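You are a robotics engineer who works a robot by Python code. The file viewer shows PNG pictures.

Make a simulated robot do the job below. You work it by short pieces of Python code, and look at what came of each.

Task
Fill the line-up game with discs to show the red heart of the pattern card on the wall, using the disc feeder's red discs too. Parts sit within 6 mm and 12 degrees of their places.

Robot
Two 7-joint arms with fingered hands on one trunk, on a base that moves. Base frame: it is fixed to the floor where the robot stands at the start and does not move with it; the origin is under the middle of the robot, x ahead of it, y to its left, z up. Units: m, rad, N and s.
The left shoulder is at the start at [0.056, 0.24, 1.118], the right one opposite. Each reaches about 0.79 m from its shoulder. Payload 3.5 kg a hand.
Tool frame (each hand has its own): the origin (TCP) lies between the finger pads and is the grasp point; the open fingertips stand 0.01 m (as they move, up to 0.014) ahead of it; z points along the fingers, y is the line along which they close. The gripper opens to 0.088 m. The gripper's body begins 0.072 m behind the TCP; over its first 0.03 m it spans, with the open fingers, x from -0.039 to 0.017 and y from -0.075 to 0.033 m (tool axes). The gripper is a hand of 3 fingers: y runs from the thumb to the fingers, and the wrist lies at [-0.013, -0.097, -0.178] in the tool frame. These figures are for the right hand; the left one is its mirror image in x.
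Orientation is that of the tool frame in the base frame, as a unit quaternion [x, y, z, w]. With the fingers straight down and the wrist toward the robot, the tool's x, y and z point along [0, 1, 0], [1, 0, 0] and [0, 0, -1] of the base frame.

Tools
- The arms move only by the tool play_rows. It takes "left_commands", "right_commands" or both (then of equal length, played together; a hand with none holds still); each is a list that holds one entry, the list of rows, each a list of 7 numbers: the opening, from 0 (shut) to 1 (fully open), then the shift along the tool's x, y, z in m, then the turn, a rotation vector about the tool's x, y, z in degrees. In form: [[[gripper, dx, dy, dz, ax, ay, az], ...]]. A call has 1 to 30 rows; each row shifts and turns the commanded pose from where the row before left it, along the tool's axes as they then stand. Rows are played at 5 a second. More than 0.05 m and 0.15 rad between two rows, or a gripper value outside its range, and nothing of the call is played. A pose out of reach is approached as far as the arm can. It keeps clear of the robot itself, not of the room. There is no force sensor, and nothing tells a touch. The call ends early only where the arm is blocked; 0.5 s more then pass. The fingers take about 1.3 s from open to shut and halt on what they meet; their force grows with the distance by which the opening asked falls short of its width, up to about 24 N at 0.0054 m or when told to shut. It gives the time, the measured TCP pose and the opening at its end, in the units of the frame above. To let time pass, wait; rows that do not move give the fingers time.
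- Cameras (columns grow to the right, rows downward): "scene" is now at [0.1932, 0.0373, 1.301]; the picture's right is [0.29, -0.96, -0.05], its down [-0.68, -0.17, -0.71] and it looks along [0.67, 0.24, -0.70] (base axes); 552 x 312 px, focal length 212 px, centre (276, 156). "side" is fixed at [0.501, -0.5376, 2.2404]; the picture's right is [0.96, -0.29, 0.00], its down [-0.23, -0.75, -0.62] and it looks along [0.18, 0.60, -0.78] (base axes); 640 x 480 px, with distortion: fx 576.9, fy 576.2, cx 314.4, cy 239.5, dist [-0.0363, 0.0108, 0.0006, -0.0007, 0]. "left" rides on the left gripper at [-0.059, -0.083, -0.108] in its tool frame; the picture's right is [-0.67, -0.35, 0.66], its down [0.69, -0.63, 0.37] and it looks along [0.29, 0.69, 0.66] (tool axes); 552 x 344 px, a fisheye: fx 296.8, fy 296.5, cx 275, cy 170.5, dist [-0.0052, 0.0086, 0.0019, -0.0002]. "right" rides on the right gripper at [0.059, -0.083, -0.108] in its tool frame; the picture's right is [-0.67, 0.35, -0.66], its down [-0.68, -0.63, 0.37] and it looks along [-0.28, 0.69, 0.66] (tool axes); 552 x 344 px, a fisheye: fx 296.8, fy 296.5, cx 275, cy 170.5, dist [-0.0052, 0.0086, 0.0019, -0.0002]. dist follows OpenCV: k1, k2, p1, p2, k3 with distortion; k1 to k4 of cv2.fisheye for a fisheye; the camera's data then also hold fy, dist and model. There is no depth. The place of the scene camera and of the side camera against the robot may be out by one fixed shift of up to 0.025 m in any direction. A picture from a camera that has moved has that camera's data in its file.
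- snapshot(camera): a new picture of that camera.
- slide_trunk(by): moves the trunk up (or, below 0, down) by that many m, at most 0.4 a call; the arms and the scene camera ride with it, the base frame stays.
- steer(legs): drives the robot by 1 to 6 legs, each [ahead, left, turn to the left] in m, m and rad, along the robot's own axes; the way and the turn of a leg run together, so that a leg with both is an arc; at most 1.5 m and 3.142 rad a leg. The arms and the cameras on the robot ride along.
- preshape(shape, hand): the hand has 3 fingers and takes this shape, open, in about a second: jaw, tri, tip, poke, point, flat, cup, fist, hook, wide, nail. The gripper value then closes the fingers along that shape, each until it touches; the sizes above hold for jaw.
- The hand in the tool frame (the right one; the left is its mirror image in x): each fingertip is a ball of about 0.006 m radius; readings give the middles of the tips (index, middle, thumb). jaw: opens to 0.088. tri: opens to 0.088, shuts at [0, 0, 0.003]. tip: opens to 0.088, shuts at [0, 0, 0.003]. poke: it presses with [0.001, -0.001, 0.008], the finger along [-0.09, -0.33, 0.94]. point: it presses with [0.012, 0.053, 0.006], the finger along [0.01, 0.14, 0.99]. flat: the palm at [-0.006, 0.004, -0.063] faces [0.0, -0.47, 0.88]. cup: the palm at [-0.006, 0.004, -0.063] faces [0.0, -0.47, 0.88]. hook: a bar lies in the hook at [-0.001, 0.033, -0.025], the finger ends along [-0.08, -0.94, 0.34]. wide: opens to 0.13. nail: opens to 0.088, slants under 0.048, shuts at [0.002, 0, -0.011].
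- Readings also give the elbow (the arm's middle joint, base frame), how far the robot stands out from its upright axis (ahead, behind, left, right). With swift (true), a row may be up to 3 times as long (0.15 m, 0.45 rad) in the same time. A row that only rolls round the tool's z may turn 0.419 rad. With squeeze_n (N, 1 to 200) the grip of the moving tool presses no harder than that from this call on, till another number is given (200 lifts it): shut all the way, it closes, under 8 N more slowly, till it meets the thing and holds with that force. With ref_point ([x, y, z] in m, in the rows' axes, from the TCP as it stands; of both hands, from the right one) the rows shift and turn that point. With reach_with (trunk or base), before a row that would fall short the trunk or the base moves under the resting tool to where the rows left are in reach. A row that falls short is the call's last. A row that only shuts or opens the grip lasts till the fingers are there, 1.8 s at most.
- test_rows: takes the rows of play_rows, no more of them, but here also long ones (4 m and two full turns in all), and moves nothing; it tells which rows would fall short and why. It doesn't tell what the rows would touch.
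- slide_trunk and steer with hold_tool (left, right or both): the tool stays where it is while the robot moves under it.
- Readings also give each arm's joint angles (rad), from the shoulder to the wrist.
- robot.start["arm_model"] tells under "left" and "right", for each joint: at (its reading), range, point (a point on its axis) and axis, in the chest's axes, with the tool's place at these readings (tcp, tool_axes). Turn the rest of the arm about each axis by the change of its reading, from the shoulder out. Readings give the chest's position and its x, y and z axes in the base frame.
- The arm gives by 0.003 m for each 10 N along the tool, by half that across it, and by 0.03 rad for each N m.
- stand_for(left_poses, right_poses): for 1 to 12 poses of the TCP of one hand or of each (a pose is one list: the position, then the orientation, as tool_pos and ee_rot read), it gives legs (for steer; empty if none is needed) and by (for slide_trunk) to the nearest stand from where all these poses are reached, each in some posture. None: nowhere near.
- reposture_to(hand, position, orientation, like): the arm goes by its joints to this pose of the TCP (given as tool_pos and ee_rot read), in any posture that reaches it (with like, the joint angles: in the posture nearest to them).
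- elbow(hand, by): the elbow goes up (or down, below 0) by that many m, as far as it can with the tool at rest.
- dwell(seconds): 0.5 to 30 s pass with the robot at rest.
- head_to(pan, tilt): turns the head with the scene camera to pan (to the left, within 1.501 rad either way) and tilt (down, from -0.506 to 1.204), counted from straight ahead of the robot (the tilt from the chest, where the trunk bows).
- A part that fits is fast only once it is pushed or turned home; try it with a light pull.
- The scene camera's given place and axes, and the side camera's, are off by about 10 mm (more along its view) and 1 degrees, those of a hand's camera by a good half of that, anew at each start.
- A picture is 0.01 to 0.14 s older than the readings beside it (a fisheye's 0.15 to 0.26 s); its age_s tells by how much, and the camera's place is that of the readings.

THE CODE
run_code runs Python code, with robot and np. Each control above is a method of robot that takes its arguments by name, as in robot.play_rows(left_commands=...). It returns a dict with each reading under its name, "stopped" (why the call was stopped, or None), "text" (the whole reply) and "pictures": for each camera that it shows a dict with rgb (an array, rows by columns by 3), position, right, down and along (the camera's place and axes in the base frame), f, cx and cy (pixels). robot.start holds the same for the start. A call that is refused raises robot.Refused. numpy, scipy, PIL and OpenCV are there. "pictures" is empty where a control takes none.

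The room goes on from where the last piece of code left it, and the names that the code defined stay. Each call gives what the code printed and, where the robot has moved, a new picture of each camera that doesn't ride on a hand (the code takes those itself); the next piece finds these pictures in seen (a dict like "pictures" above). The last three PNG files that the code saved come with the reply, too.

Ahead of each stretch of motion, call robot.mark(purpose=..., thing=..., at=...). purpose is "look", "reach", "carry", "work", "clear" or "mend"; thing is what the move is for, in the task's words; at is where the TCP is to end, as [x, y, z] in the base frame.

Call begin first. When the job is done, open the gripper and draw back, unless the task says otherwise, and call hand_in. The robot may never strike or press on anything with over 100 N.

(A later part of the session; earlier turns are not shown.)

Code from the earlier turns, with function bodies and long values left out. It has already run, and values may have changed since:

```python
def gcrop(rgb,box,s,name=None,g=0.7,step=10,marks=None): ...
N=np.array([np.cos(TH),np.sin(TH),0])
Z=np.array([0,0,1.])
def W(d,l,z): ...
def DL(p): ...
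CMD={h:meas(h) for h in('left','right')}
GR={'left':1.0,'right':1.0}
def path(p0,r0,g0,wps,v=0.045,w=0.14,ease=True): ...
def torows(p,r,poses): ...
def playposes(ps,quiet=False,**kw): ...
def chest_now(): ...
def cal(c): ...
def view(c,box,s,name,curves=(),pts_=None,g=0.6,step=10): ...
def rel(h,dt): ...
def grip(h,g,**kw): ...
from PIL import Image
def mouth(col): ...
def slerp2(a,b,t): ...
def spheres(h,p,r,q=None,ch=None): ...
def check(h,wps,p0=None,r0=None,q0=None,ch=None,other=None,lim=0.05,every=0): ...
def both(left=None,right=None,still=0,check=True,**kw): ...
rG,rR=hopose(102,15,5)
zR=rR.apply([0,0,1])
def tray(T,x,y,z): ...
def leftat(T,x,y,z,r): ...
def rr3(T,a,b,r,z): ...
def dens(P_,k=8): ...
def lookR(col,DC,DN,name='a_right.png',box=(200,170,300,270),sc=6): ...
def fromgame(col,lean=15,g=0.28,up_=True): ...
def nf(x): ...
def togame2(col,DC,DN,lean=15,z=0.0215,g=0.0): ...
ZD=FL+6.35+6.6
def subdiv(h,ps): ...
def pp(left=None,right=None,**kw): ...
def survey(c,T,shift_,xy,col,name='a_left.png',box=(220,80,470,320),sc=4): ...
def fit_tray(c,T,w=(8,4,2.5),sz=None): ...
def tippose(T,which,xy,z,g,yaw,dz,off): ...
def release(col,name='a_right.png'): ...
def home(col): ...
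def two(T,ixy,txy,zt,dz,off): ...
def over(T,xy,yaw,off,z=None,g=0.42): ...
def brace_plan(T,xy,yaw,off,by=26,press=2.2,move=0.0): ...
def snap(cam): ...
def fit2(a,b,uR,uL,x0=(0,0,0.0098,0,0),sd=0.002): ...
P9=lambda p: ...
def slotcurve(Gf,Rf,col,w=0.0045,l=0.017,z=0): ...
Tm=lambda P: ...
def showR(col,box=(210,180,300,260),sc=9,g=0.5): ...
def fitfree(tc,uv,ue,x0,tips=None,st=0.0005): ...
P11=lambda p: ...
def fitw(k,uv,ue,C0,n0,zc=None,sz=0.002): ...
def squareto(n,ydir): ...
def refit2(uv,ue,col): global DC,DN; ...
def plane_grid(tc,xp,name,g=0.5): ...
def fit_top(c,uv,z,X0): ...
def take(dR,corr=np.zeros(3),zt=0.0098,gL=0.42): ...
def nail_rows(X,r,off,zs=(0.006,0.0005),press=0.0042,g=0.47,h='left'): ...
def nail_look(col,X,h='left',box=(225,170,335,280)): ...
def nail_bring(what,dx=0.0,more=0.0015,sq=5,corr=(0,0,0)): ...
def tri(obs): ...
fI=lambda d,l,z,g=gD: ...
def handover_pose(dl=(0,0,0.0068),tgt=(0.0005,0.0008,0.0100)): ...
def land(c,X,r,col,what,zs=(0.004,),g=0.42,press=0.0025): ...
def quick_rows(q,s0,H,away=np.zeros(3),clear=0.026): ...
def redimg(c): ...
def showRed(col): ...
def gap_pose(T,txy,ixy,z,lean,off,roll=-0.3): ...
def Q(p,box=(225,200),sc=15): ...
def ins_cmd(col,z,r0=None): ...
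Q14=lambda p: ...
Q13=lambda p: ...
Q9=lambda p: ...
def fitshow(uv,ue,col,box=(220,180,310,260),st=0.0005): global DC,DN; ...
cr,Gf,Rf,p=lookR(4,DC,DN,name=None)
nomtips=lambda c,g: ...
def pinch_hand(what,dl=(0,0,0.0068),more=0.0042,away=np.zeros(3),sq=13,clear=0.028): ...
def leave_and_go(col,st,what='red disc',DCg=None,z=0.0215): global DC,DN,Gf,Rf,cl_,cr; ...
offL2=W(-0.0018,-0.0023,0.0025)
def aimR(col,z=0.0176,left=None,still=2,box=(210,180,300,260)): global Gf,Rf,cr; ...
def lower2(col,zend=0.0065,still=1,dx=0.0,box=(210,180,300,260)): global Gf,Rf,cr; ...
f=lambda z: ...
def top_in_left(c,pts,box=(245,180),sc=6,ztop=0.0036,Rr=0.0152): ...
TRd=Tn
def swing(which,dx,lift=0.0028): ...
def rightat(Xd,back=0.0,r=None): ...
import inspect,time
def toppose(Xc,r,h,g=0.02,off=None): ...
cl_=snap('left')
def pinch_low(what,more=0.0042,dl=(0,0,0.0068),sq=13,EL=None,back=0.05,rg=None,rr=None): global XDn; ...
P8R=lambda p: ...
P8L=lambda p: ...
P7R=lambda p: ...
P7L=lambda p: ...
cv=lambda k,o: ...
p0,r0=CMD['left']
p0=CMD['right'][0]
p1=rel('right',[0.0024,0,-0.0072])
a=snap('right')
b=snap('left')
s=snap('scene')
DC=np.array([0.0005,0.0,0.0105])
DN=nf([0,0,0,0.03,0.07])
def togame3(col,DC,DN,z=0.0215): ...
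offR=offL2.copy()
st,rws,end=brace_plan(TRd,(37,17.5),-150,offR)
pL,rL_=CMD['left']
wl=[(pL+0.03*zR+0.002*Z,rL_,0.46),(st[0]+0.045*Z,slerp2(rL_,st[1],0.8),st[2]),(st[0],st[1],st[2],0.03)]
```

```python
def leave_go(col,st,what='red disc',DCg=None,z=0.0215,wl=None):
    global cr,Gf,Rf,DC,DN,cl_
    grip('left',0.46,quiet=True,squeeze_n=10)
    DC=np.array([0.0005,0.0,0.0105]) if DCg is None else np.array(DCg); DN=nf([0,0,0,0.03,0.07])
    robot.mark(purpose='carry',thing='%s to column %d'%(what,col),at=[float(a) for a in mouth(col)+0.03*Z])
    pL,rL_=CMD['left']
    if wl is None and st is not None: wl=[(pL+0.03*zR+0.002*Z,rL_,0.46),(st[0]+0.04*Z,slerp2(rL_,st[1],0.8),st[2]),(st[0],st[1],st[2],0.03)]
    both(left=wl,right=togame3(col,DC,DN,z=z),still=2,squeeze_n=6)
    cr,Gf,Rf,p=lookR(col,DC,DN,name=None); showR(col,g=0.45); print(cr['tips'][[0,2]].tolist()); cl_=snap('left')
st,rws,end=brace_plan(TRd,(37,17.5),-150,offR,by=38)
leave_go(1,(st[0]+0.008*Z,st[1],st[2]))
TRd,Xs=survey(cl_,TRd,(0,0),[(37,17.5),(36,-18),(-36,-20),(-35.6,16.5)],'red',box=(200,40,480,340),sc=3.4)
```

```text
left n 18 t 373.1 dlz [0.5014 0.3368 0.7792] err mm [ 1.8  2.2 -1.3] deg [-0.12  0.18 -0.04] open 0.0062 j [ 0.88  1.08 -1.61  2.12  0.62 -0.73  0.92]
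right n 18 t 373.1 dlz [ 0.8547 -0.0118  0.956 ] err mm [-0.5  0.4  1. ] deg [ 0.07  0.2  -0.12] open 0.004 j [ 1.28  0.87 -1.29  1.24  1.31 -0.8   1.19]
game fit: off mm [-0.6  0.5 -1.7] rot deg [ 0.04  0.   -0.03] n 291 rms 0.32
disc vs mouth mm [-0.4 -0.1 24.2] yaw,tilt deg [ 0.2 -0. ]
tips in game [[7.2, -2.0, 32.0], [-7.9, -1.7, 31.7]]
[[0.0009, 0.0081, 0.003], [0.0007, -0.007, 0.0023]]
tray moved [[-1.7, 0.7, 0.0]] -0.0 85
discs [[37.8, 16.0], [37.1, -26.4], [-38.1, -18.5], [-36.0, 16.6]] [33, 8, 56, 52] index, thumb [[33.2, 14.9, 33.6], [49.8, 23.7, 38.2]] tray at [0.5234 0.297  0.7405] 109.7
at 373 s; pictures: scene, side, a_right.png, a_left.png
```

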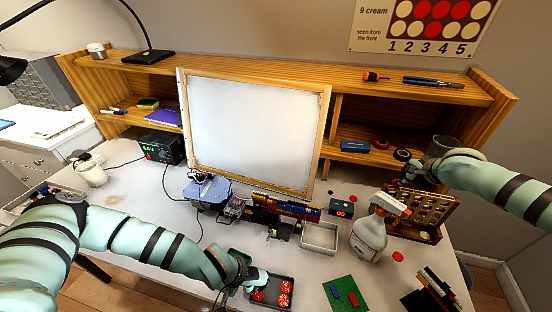

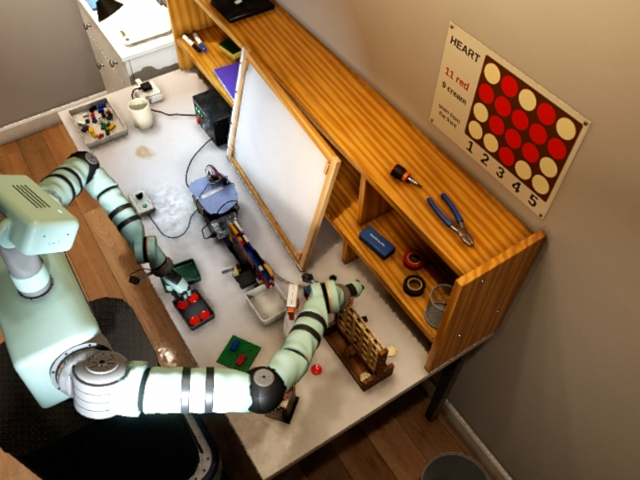

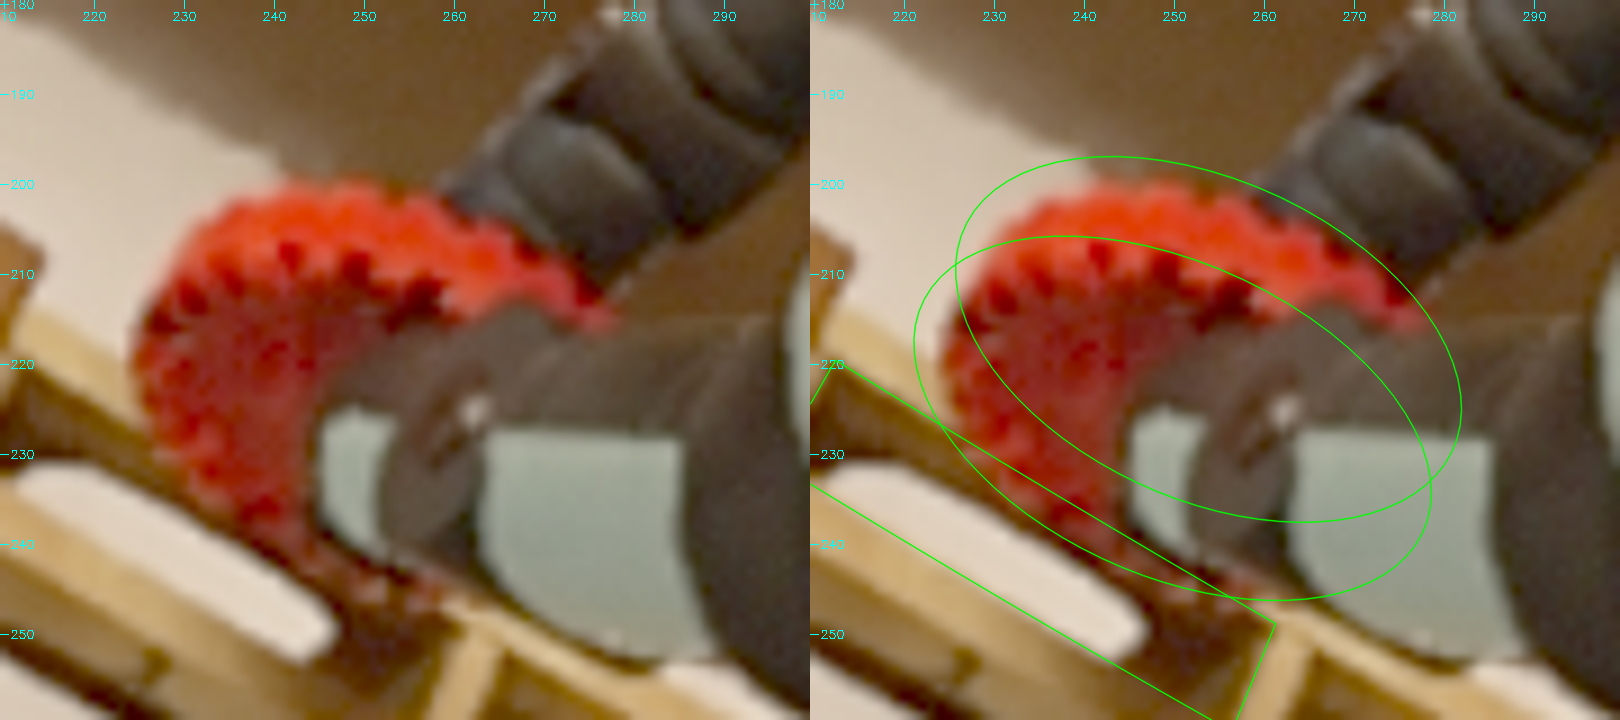

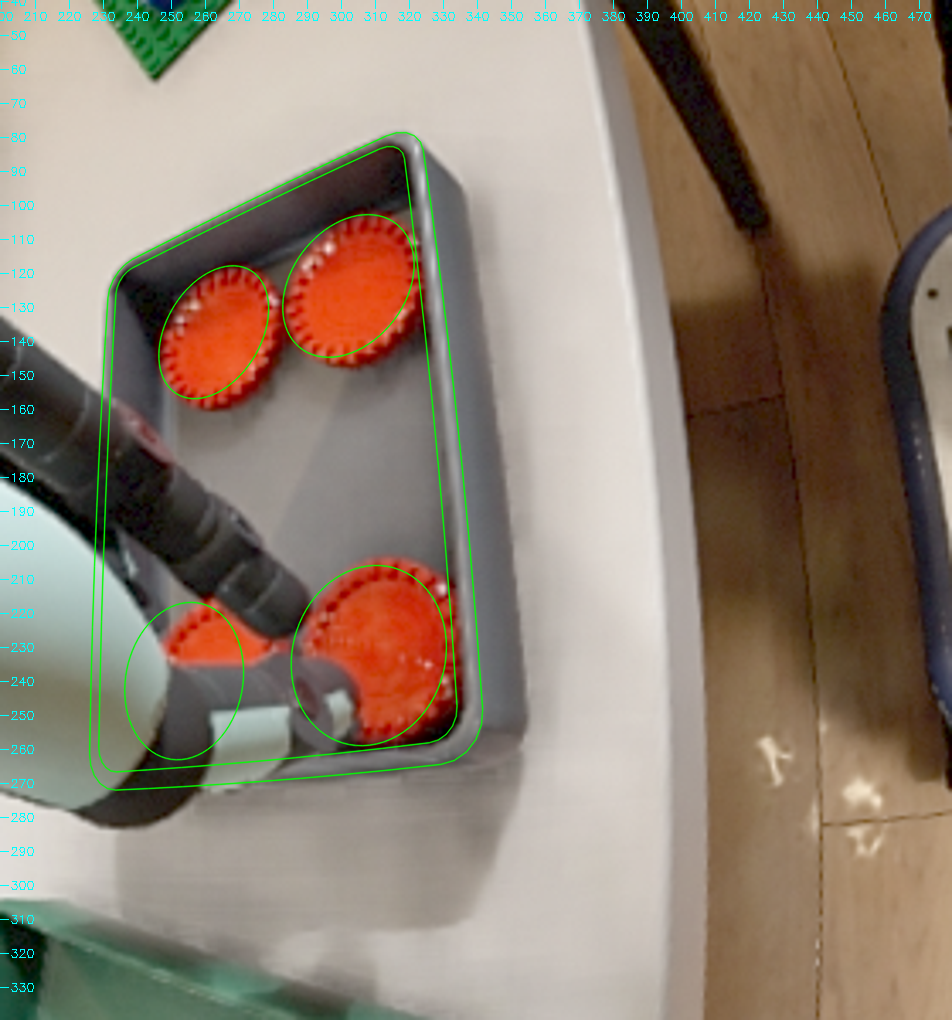

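```python
fitshow(P9([(128,355),(134,400),(152,450),(190,495),(235,540),(290,575),(370,600),(430,608),(145,300),(180,245),(230,200),(290,183),(350,180),(430,195),(510,232),(570,270),(618,318)]),P9([(185,275),(225,252),(290,240),(355,248),(425,270)]),1,box=(210,180,300,260),st=0.0003)
```

```text
[-3.8  4.7 17.6] [0.003 0.989 0.148] 3.4 [ 0.1 -0.3  0.  -0.3  0.2  0.4 -0.  -0.3  0.4 -0.  -0.1 -0.3 -0.2 -0.2 -0.4  0.1  0.5  0.1  0.2  0.4  0.3  0.2]
disc vs mouth mm [ 4.7 -2.5 16.5] yaw,tilt deg [-0.1 -4.8]
lowest points [array([ 6.5, -2.5,  0.7]), array([ 0.3, -2.5,  1.2])]
[-1.6  0.4 11.3] [0.009 0.997 0.08 ] 9.9 [-0.3 -0.4  0.2 -0.   0.5  0.5 -0.4 -1.   0.1 -0.2 -0.4 -0.4 -0.2 -0.1 -0.4 -0.2 -0.3  0.1  0.4  0.8  0.9  0.8  0.3]
disc vs mouth mm [-0.  -1.9 22.9] yaw,tilt deg [-0.8 -0.9]
lowest points [array([ 2.8, -1.8,  7.2]), array([-3.4, -1.8,  7.3])]
tips in game [[7.2, -2.0, 32.0], [-7.9, -1.7, 31.7]]
at 373 s; pictures: a_right.png
```

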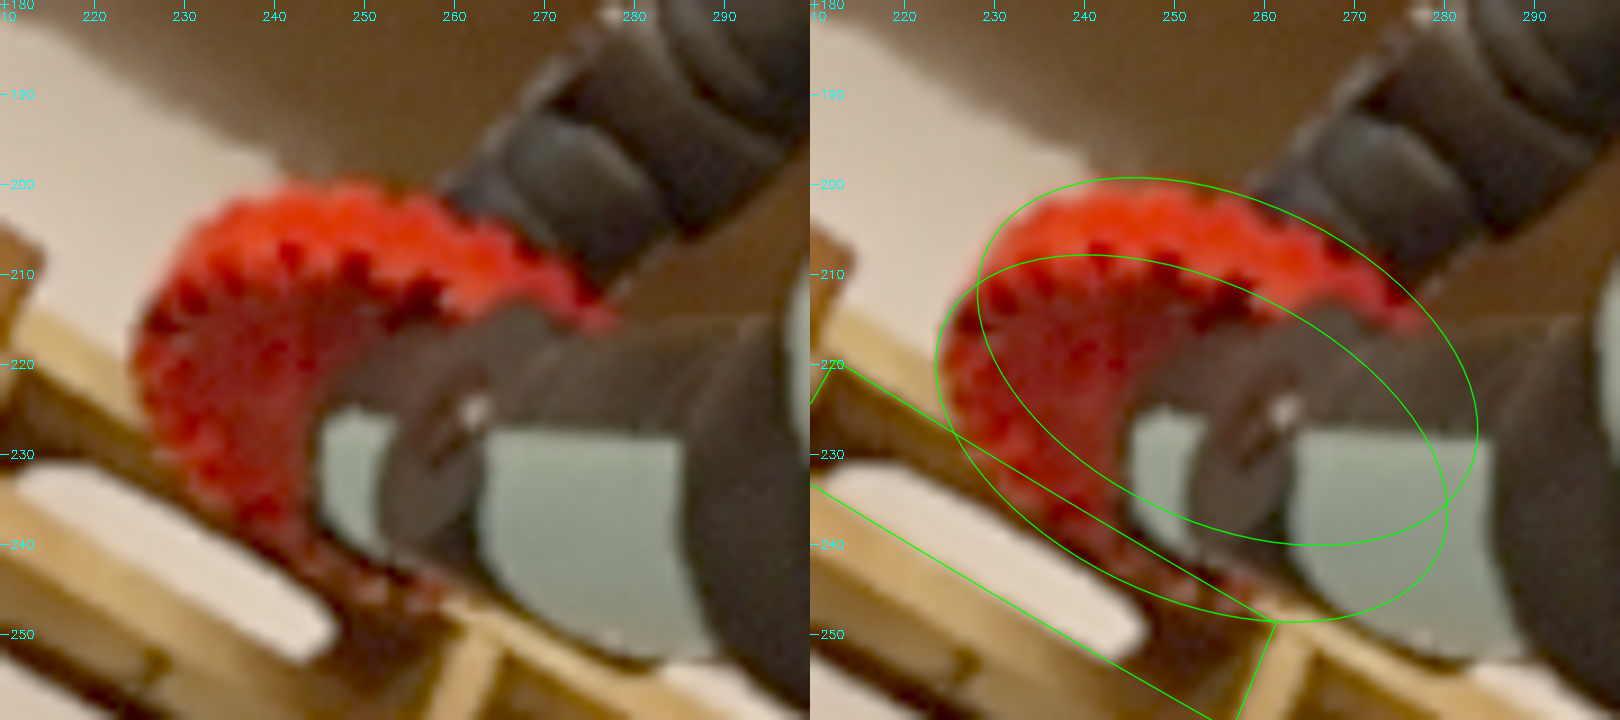

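```python
offR=CMD['left'][0]-cl_['tp']+np.array([0,0,0.0003])
st,rws,end=brace_plan(TRd,(37.6,17.3),-150,offR,by=38); print(end)
p=aimR(1,left=[st])
```

```text
[9.0212 0.8   ]
error now [ 0.  -0.1  2.7] move [-0.4  1.8 -5.3]
left n 3 t 374.4 dlz [0.5013 0.3361 0.7715] err mm [ 1.5  3.2 -0.1] deg [-0.11  0.18 -0.08] open 0.0063 j [ 0.86  1.06 -1.61  2.09  0.6  -0.72  0.92]
right n 3 t 374.4 dlz [ 0.8544 -0.0112  0.9531] err mm [ 0.  -0.4  1.2] deg [-0.15  0.1  -0.28] open 0.004 j [ 1.27  0.87 -1.29  1.26  1.28 -0.78  1.19]
game fit: off mm [-0.2 -1.1 -0.5] rot deg [ 0.04 -0.   -0.02] n 268 rms 0.33
disc vs mouth mm [-0.4  0.4 18.8] yaw,tilt deg [0.1 0.3]
tips in game [[6.6, 0.4, 28.0], [-8.5, 0.4, 27.5]]
at 374 s; pictures: scene, side, a_right.png
```

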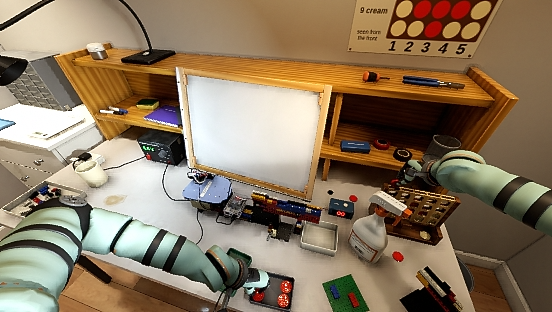

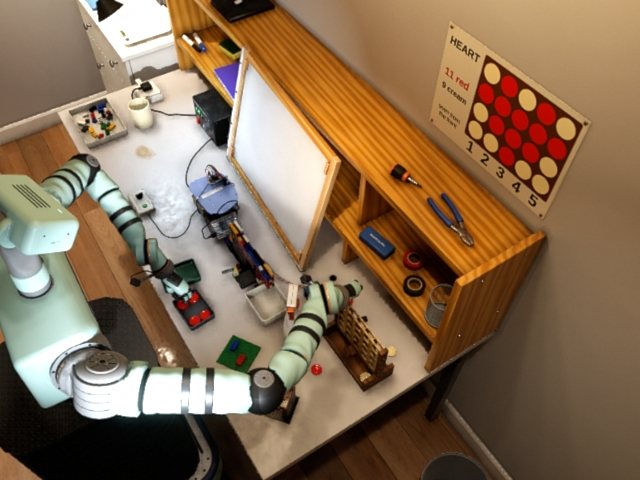

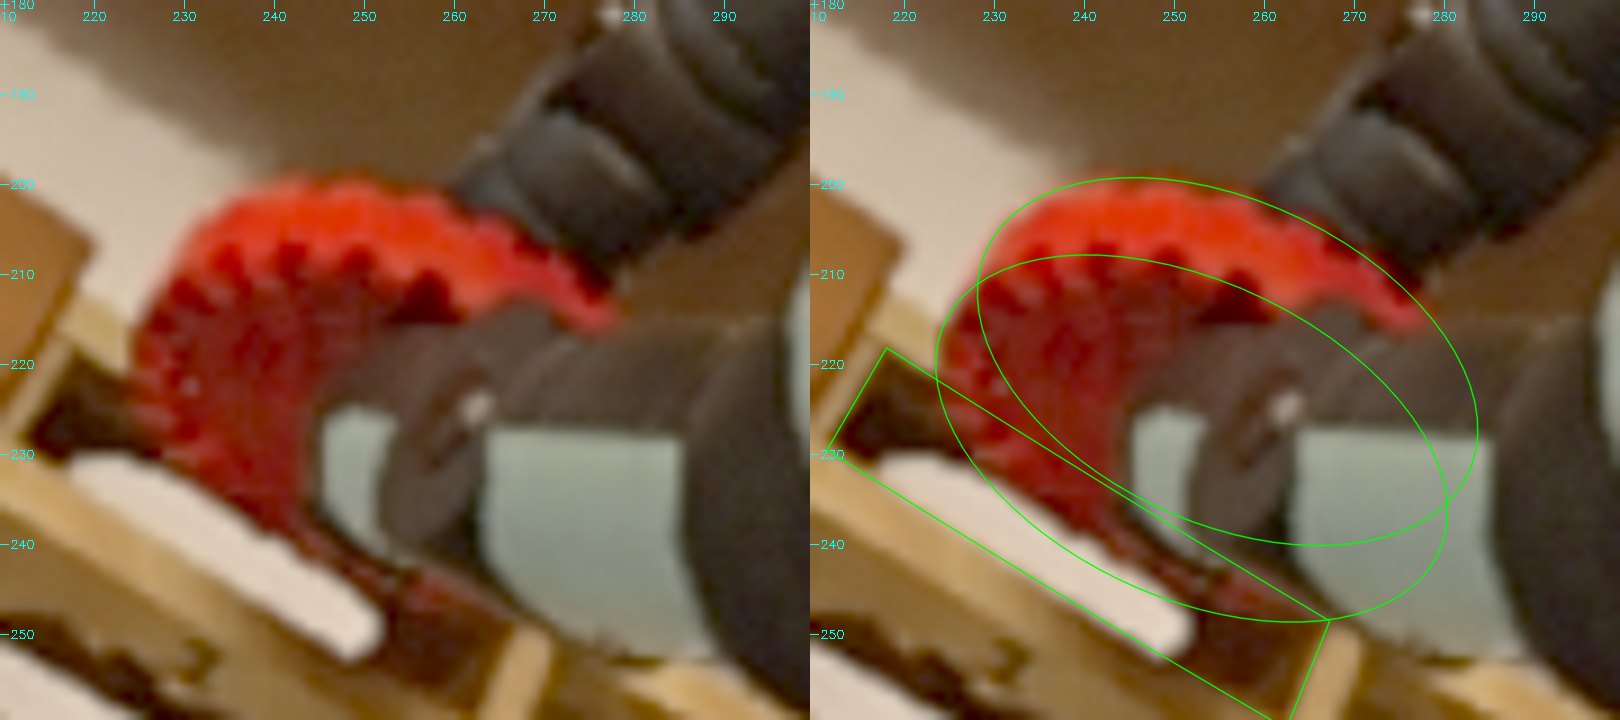

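```python
p=lower2(1,dx=0.0)
```

```text
disc vs mouth mm [-0.4  0.4 18.8] yaw,tilt deg [0.1 0.3]
right n 4 t 375.5 dlz [ 0.8539 -0.01    0.9412] err mm [-0.5  1.   1.5] deg [-0.06  0.03 -0.27] open 0.004 j [ 1.25  0.85 -1.29  1.24  1.25 -0.76  1.19]
game fit: off mm [-0.3  0.7 -0.3] rot deg [ 0.06 -0.   -0.02] n 239 rms 0.31
disc vs mouth mm [-0.8 -0.3  6.6] yaw,tilt deg [0.1 0.2]
tips in game [[6.2, -0.3, 15.9], [-8.9, -0.3, 15.3]]
[[0.0009, 0.0081, 0.003], [0.0007, -0.007, 0.0023]]
at 376 s; pictures: scene, side, a_right.png
```

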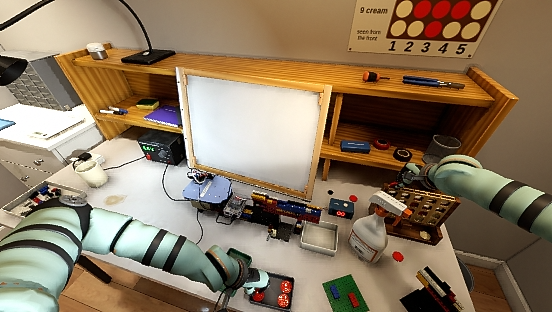

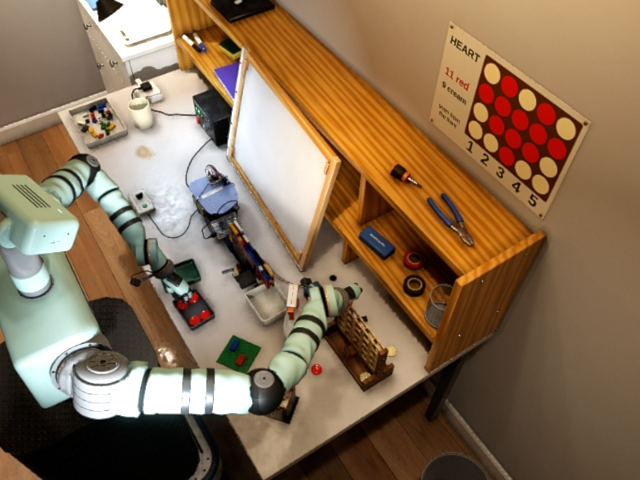

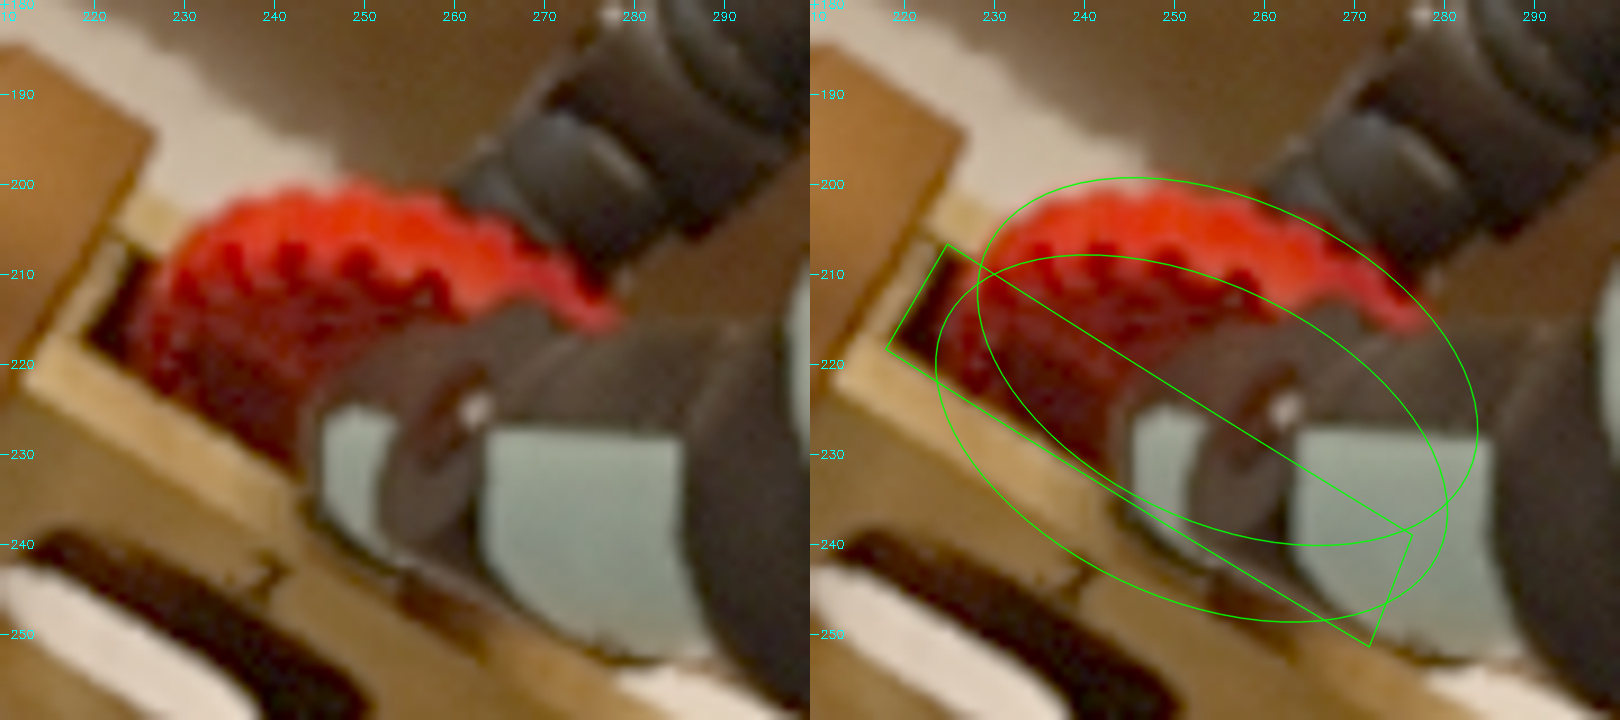

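```python
c=release(1)
YP=14-np.degrees(np.arctan2(TRd[1][1],TRd[1][0]))
def home3(col,XD,back=0.052):
    p0,r0=CMD['right']; w=fromgame(col,up_=False)[:3]; pw=rightat(XD,back)
    mid=[(W(0.555,0.15,0.87),slerp2(rR,w[2][1],0.2),0.28)] if DL(pw)[1]>0.2 else []
    wp=[(p0+0.03*Z-0.003*N,r0,0.24,0.02)]+w+mid+[(pw-0.03*zR+0.006*Z,rR,0.28),(pw,rR,0.28,0.03)]
    return wp,path(p0,r0,GR['right'],wp)
XD=np.r_[tray(TRd,end[0],end[1],0)[:2],0.825]
ov=over(TRd,end,YP,offR); lrows=rws[:-1]+path(*rws[-2],[ov])
qL=check('left',[ov]); SL=spheres('left',ov[0]-0.012*Z,ov[1],qL,chest_now())
wp,rr=home3(1,XD); q=check('right',wp,other=SL)
print(len(subdiv('left',lrows)),len(rr))
print(robot.test_rows(right_commands=[torows(*CMD['right'],rr+[(rightat(XD),rR,0.2)])])['text'])
print(robot.test_rows(left_commands=[torows(*CMD['left'],lrows+[(XD-rG.apply([0,0,0.007]),rG,0)])])['text'])
```

```text
game fit: off mm [-0.3 -0.1 -0.2] rot deg [ 0.04 -0.   -0.04] n 237 rms 0.33
left rows 7 ikerr 0.0000 end q [ 0.36  0.7  -1.12  2.08  0.4  -1.61  1.81] min|j6| 0.84 {'table': (17, 0, 6), 'redtray': (-4, 0, 6)}
right rows 18 ikerr 0.0000 end q [ 0.33  0.46 -0.94  1.88  0.97 -0.93  2.71] min|j6| 0.65 {'bottle': (23, 7, 0), 'tower': (44, 3, 11), 'game': (27, 1, 0), 'table': (44, 3, 17), 'redtray': (31, 2, 17), 'plate': (39, 3, 16), 'other': (28, [1, 8], 17)}
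15 18
every row is in reach
right fingertips at the last pose, as now bent (base frame): [[0.426, 0.426, 0.812], [0.424, 0.381, 0.83], [0.418, 0.425, 0.841]]
every row is in reach
left fingertips at the last pose, as now bent (base frame): [[0.432, 0.435, 0.828], [0.407, 0.441, 0.867], [0.414, 0.432, 0.825]]
at 377 s; pictures: scene, side, a_right.png
```

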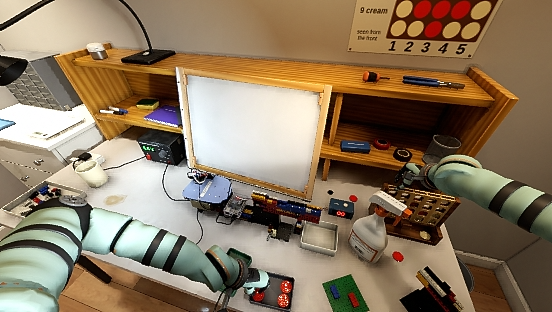

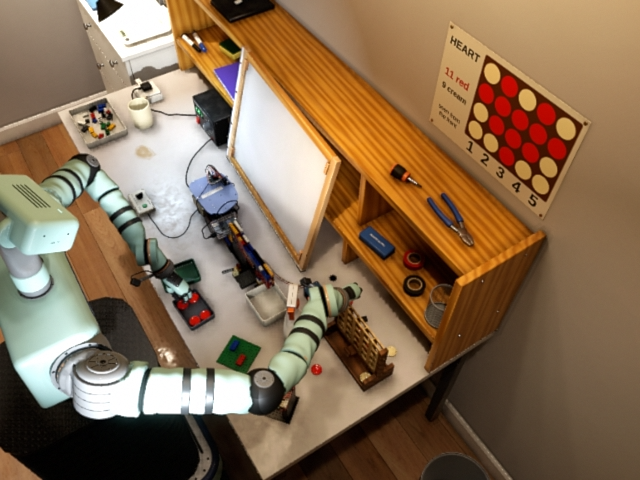

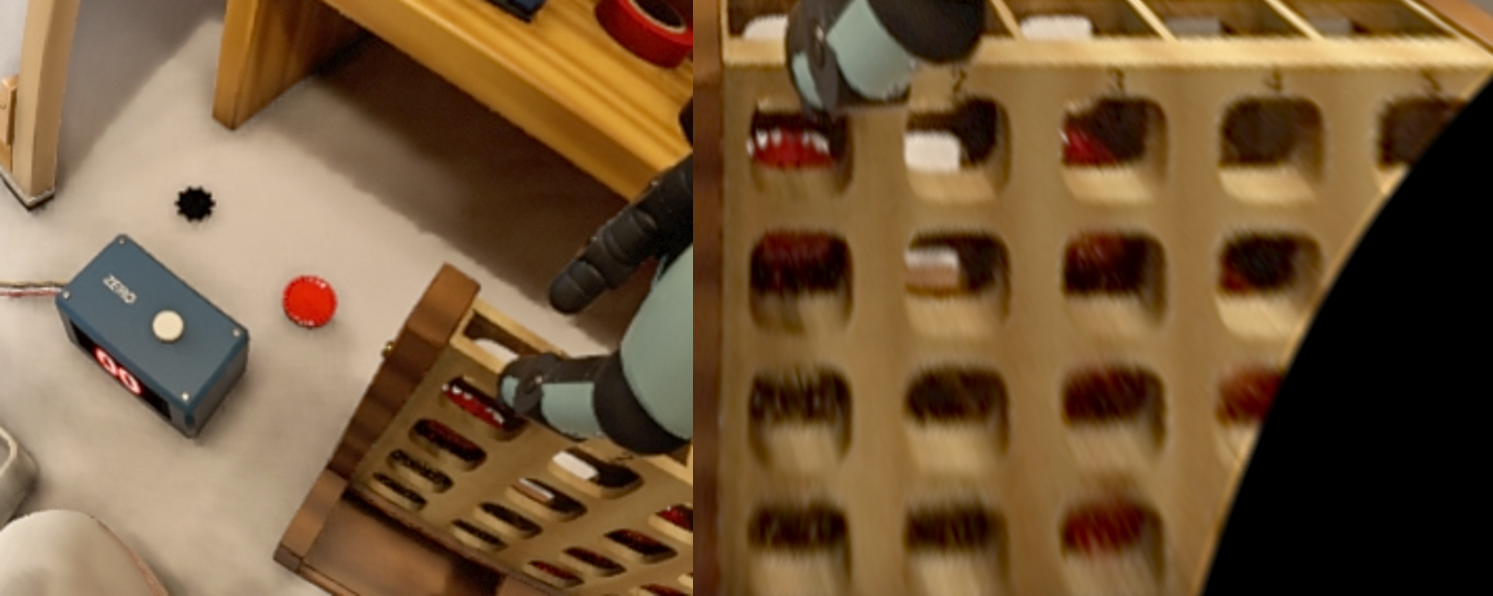

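```python
robot.mark(purpose='reach',thing='red disc in the tray: draw it out of its corner',at=[float(a) for a in ov[0]])
pp(left=lrows,right=rr+rr[-1:],squeeze_n=10)
cl_=snap('left'); TRd,Xs=survey(cl_,TRd,(0,0),[tuple(end),(36,-18),(-37,-19),(-36,16.5)],'red',box=(180,100,460,340),sc=4)
```

```text
left n 19 t 381.3 dlz [0.5209 0.3059 0.7645] err mm [ 0.8  2.  -2.9] deg [ 0.09  0.13 -0.22] open 0.038 j [ 0.38  0.7  -1.14  2.08  0.4  -1.62  1.83]
right n 19 t 381.3 dlz [0.5164 0.2451 0.831 ] err mm [-1.3  0.5 -0. ] deg [ 0.3  -0.17 -0.14] open 0.0237 j [ 0.35  0.49 -0.98  1.89  0.95 -0.88  2.74]
tray moved [[-1.2, -2.4, 0.0]] -1.3 62
discs [[0.2, -3.8], [38.6, -16.2], [-37.3, -18.4], [-35.6, 16.6]] [53, 14, 44, 55] index, thumb [[8.4, -20.5, 21.3], [12.7, 29.6, 22.4]] tray at [0.5258 0.2959 0.7405] 108.4
at 381 s; pictures: scene, side, a_left.png
```

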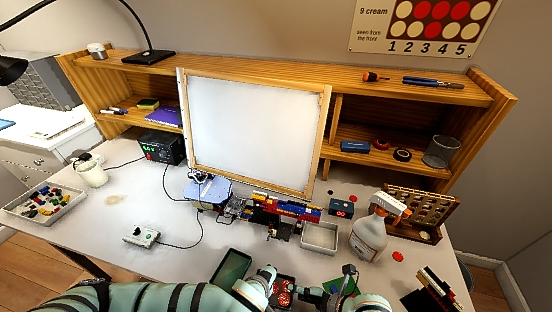

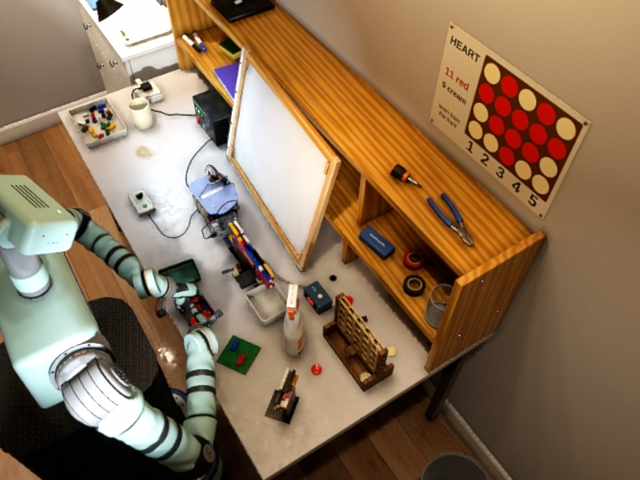

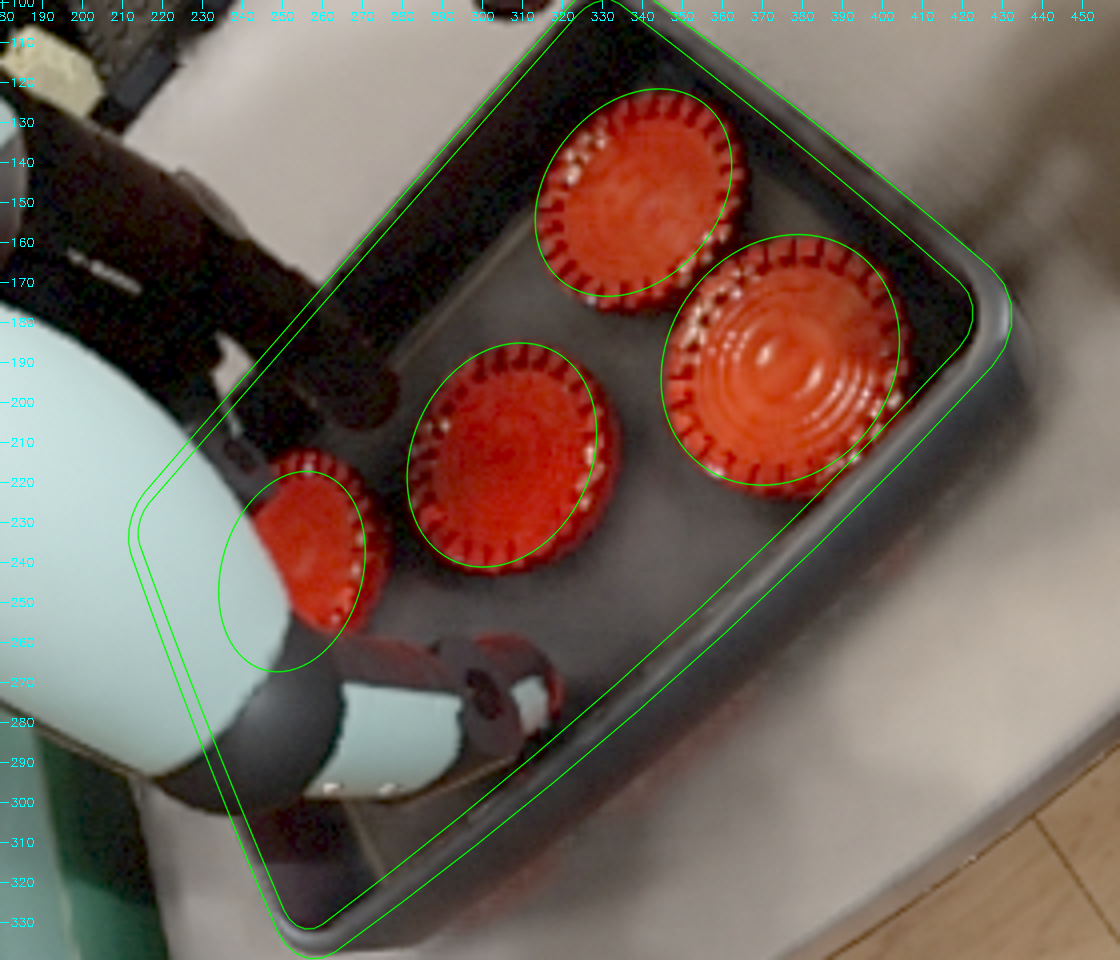

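```python
rP=CMD['left'][1]
x,more=land(cl_,Xs[0]+0.0005*TRd[2],rP,'red','red disc',zs=(0.0095,0.003),g=0.405); print(more)
```

```text
left n 5 t 382.7 dlz [0.5294 0.2981 0.755 ] err mm [1.1 3.7 1.2] deg [-0.32  0.16 -0.38] open 0.0345 j [ 0.39  0.66 -1.15  2.01  0.38 -1.58  1.82]
disc in left tool [1.2 1.7] 29 tips [[-0.7, 23.6, 3.6], [0.6, -25.4, 1.8]]
blocked mm 2.4
0.0045354184272200625
at 383 s; pictures: scene, side, a_left.png
```

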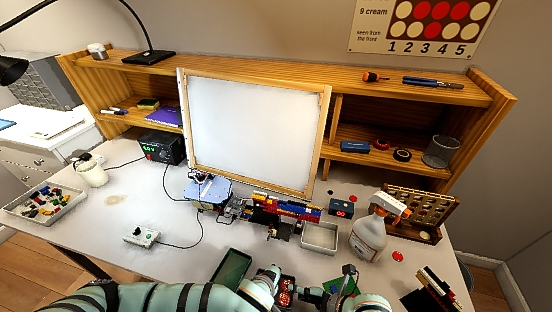

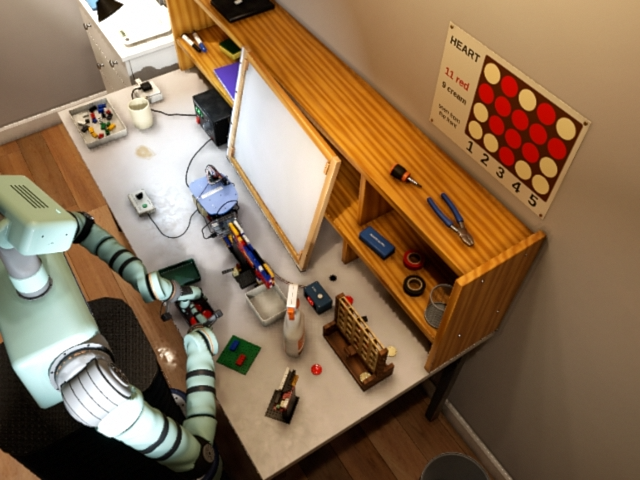

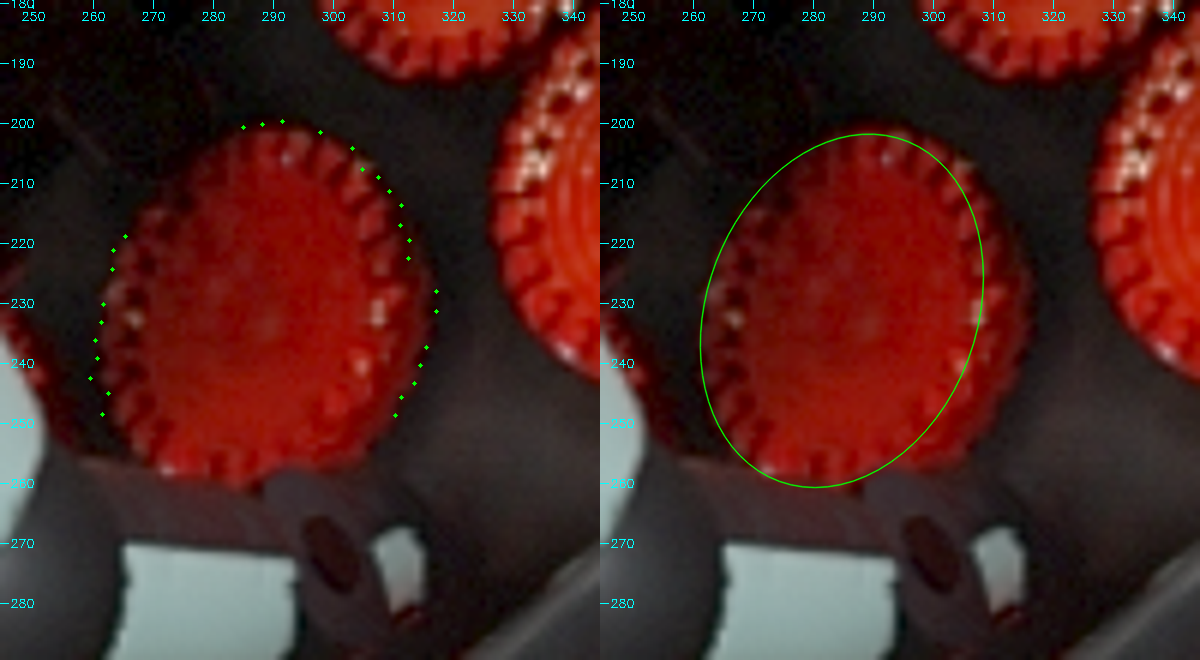

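```python
exec(inspect.getsource(pinch_low).replace("rg=None,rr=None):","rg=None,rr=None,zt=0.0115):").replace("0.0008,0.0100]","0.0008,zt]"))
ab=pinch_low('red disc',more=0.0043,dl=(0.0005,0,0.0066),EL=W(0.0018,0.0021,-0.0027),back=0.052)
```

```text
lift [-11.3  12.   83.9] ang 0.282 rows 5
pinch tips [[0.0003, 0.0194, 0.0031], [-0.0003, -0.0201, 0.0021]]
pressed tips [[0.0003, 0.0194, 0.0031], [-0.0004, -0.0222, 0.002]] held up 3.9
left n 5 t 387.8 dlz [0.5159 0.3098 0.8309] err mm [-1.1  3.3 -2.5] deg [ 0.26  0.35 -0.26] open 0.0292 j [ 0.3   0.82 -1.17  2.31  0.09 -1.59  1.93]
right n 5 t 387.8 dlz [0.5194 0.2967 0.8272] err mm [-1.3  0.4  0.7] deg [ 0.14 -0.19 -0.12] open 0.0029 j [ 0.32  0.28 -0.93  1.77  0.89 -0.98  2.7 ]
took 3.5 right tips [[0.0009, 0.0055, 0.0036], [0.0008, -0.0078, 0.0027]] gap 13.3
left tips [[0.0001, 0.0202, 0.0031], [-0.0006, -0.0218, 0.0033]] left-borne disc in right tool [-2.8  0.9 13. ]
at 388 s; pictures: scene, side, a_2.png
```

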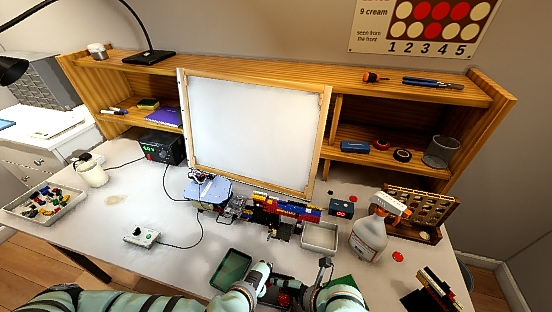

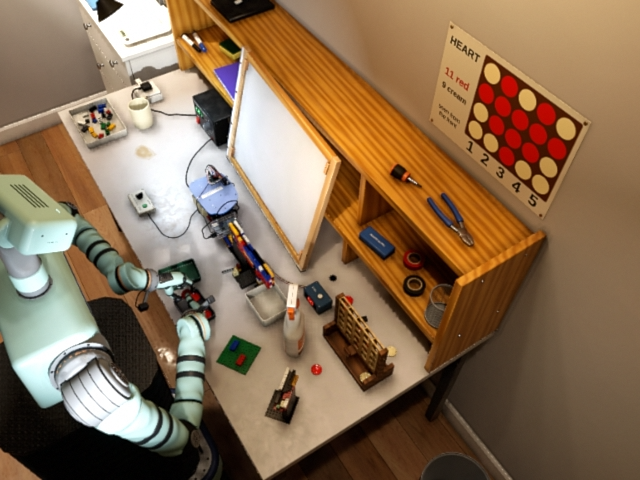

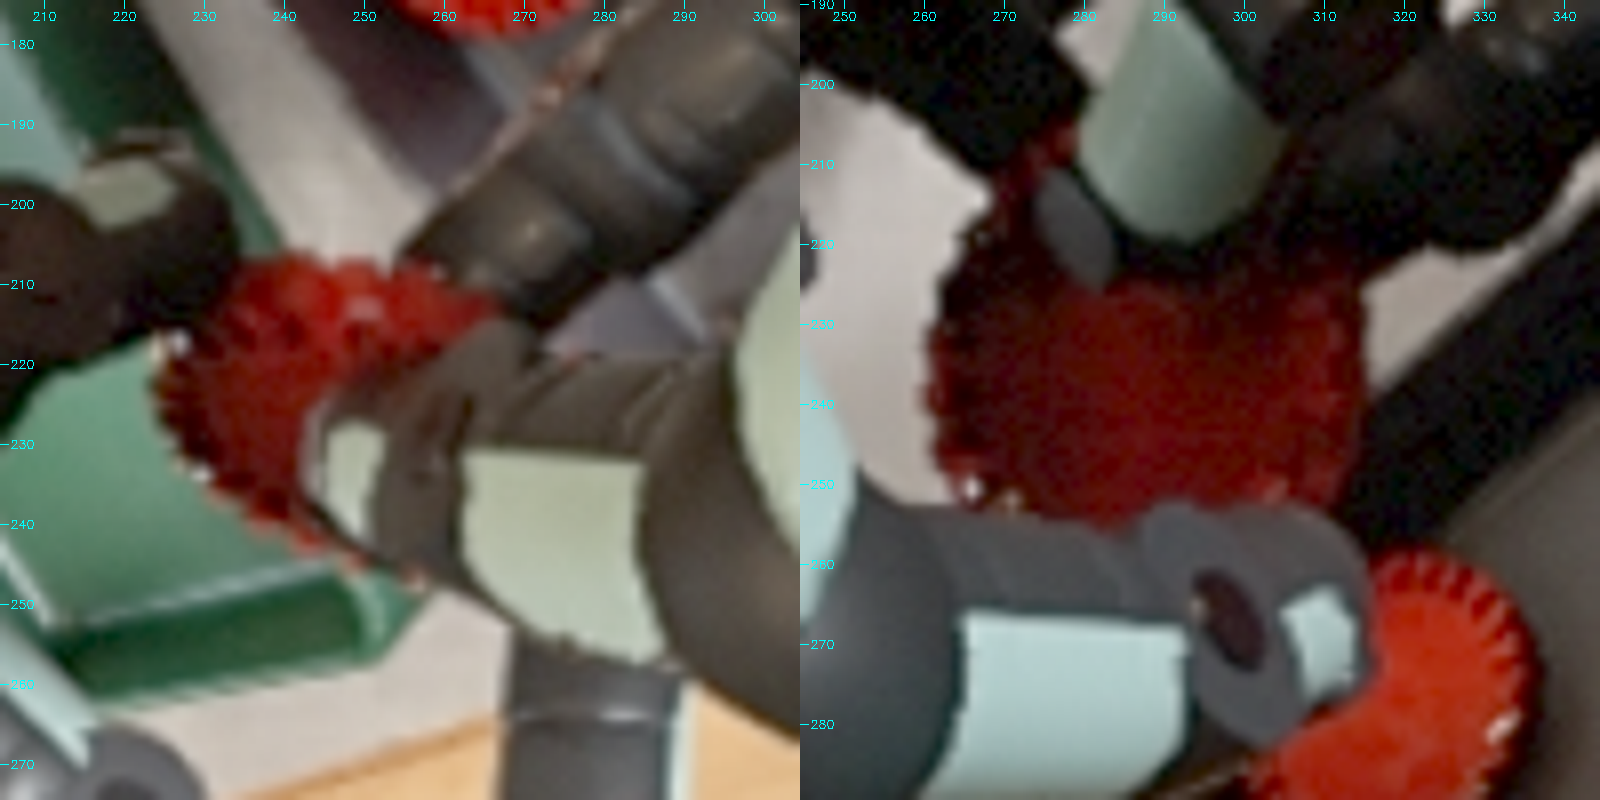

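```python
x=fit2(*ab,P8R([(153,390),(165,435),(195,480),(240,520),(300,550),(360,572),(420,588),(290,252),(350,258),(420,265),(490,293)]),P8L([(1060,115),(1000,175),(945,270),(926,390),(940,480),(1345,480),(1366,380),(1362,290)]),x0=(-0.002,0,0.013,0,0))
def side_plan2(T,ixy,t0,tm,t1,off,press=2.3):
    t0,tm,t1=[np.array(a,float) for a in(t0,tm,t1)]; f=lambda a,z:two(T,ixy,(1-a)**2*t0+2*a*(1-a)*tm+a*a*t1,z,0,off)
    return f(0,ZD+8),[f(0,ZD+2),f(0,ZD-press)]+[f(a,ZD-press) for a in(0.1,0.35,0.6,0.85,1,1)]+[f(1,ZD+5)]
st,rws=side_plan2(TRd,(-48.8,-31.4),(-34.5,-16.5),(-10,-13),(2,-1),offR)
pL,rL_=CMD['left']; wl=[(pL+0.03*zR+0.002*Z,rL_,0.46),(pL+0.035*zR+0.002*Z,slerp2(rL_,st[1],0.25),0.3),(st[0]+0.04*Z,slerp2(rL_,st[1],0.9),st[2]),(st[0]+0.004*Z,st[1],st[2],0.03)]
DC=np.r_[x[:3]]; q=check('right',togame3(5,DC,DN)); qL=check('left',wl)
pl=path(*CMD['left'],0.46,wl); pr=path(*CMD['right'],0,togame3(5,DC,DN))
def gapLR(pl,pr):
    out=[]
    for i in range(max(len(pl),len(pr))):
        A=spheres('left',*pl[min(i,len(pl)-1)][:2]); B=spheres('right',*pr[min(i,len(pr)-1)][:2]); out.append(round(1000*(np.linalg.norm(A[0][:,None]-B[0][None],axis=2)-A[1][:,None]-B[1][None]).min()))
    return out
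print(gapLR(pl,pr)); print(robot.test_rows(left_commands=[torows(*CMD['left'],pl+rws)])['text'])
```

```text
in right tool [-3.5  0.  13.2] [0.13 0.99 0.  ] hand offset [ 0.9  1.2 -0.2] in left tool [1.6 0.4 6.2] [-0.    0.13  0.99] [ 0.1 -0.2  0.2  0.5  0.  -0.2 -0.1 -0.1 -0.6  0.4  0.3  1.8 -0.  -0.6 -0.6  0.2  0.7 -0.5 -0.5  0.2  0.3 -0.1  0.1  0. ]
right rows 18 ikerr 0.0000 end q [ 0.89  0.78 -0.39  1.03  1.34 -1.12  0.51] min|j6| 1.04 {'tower': (44, 3, 6), 'game': (24, 1, 17), 'table': (48, 3, 0), 'redtray': (33, 2, 0), 'plate': (48, 3, 1)}
left rows 7 ikerr 0.0000 end q [ 0.69  0.81 -1.37  1.97  0.36 -0.9   1.25] min|j6| 0.90 {'table': (23, 1, 6), 'redtray': (2, 1, 6)}
[67, 100, 117, 116, 117, 146, 194, 236, 278, 320, 354, 375, 396, 417, 432, 435, 434, 428]
every row is in reach
left fingertips at the last pose, as now bent (base frame): [[0.468, 0.392, 0.762], [0.455, 0.413, 0.807], [0.436, 0.42, 0.762]]
at 388 s; pictures: scene, side, a_2.png
```

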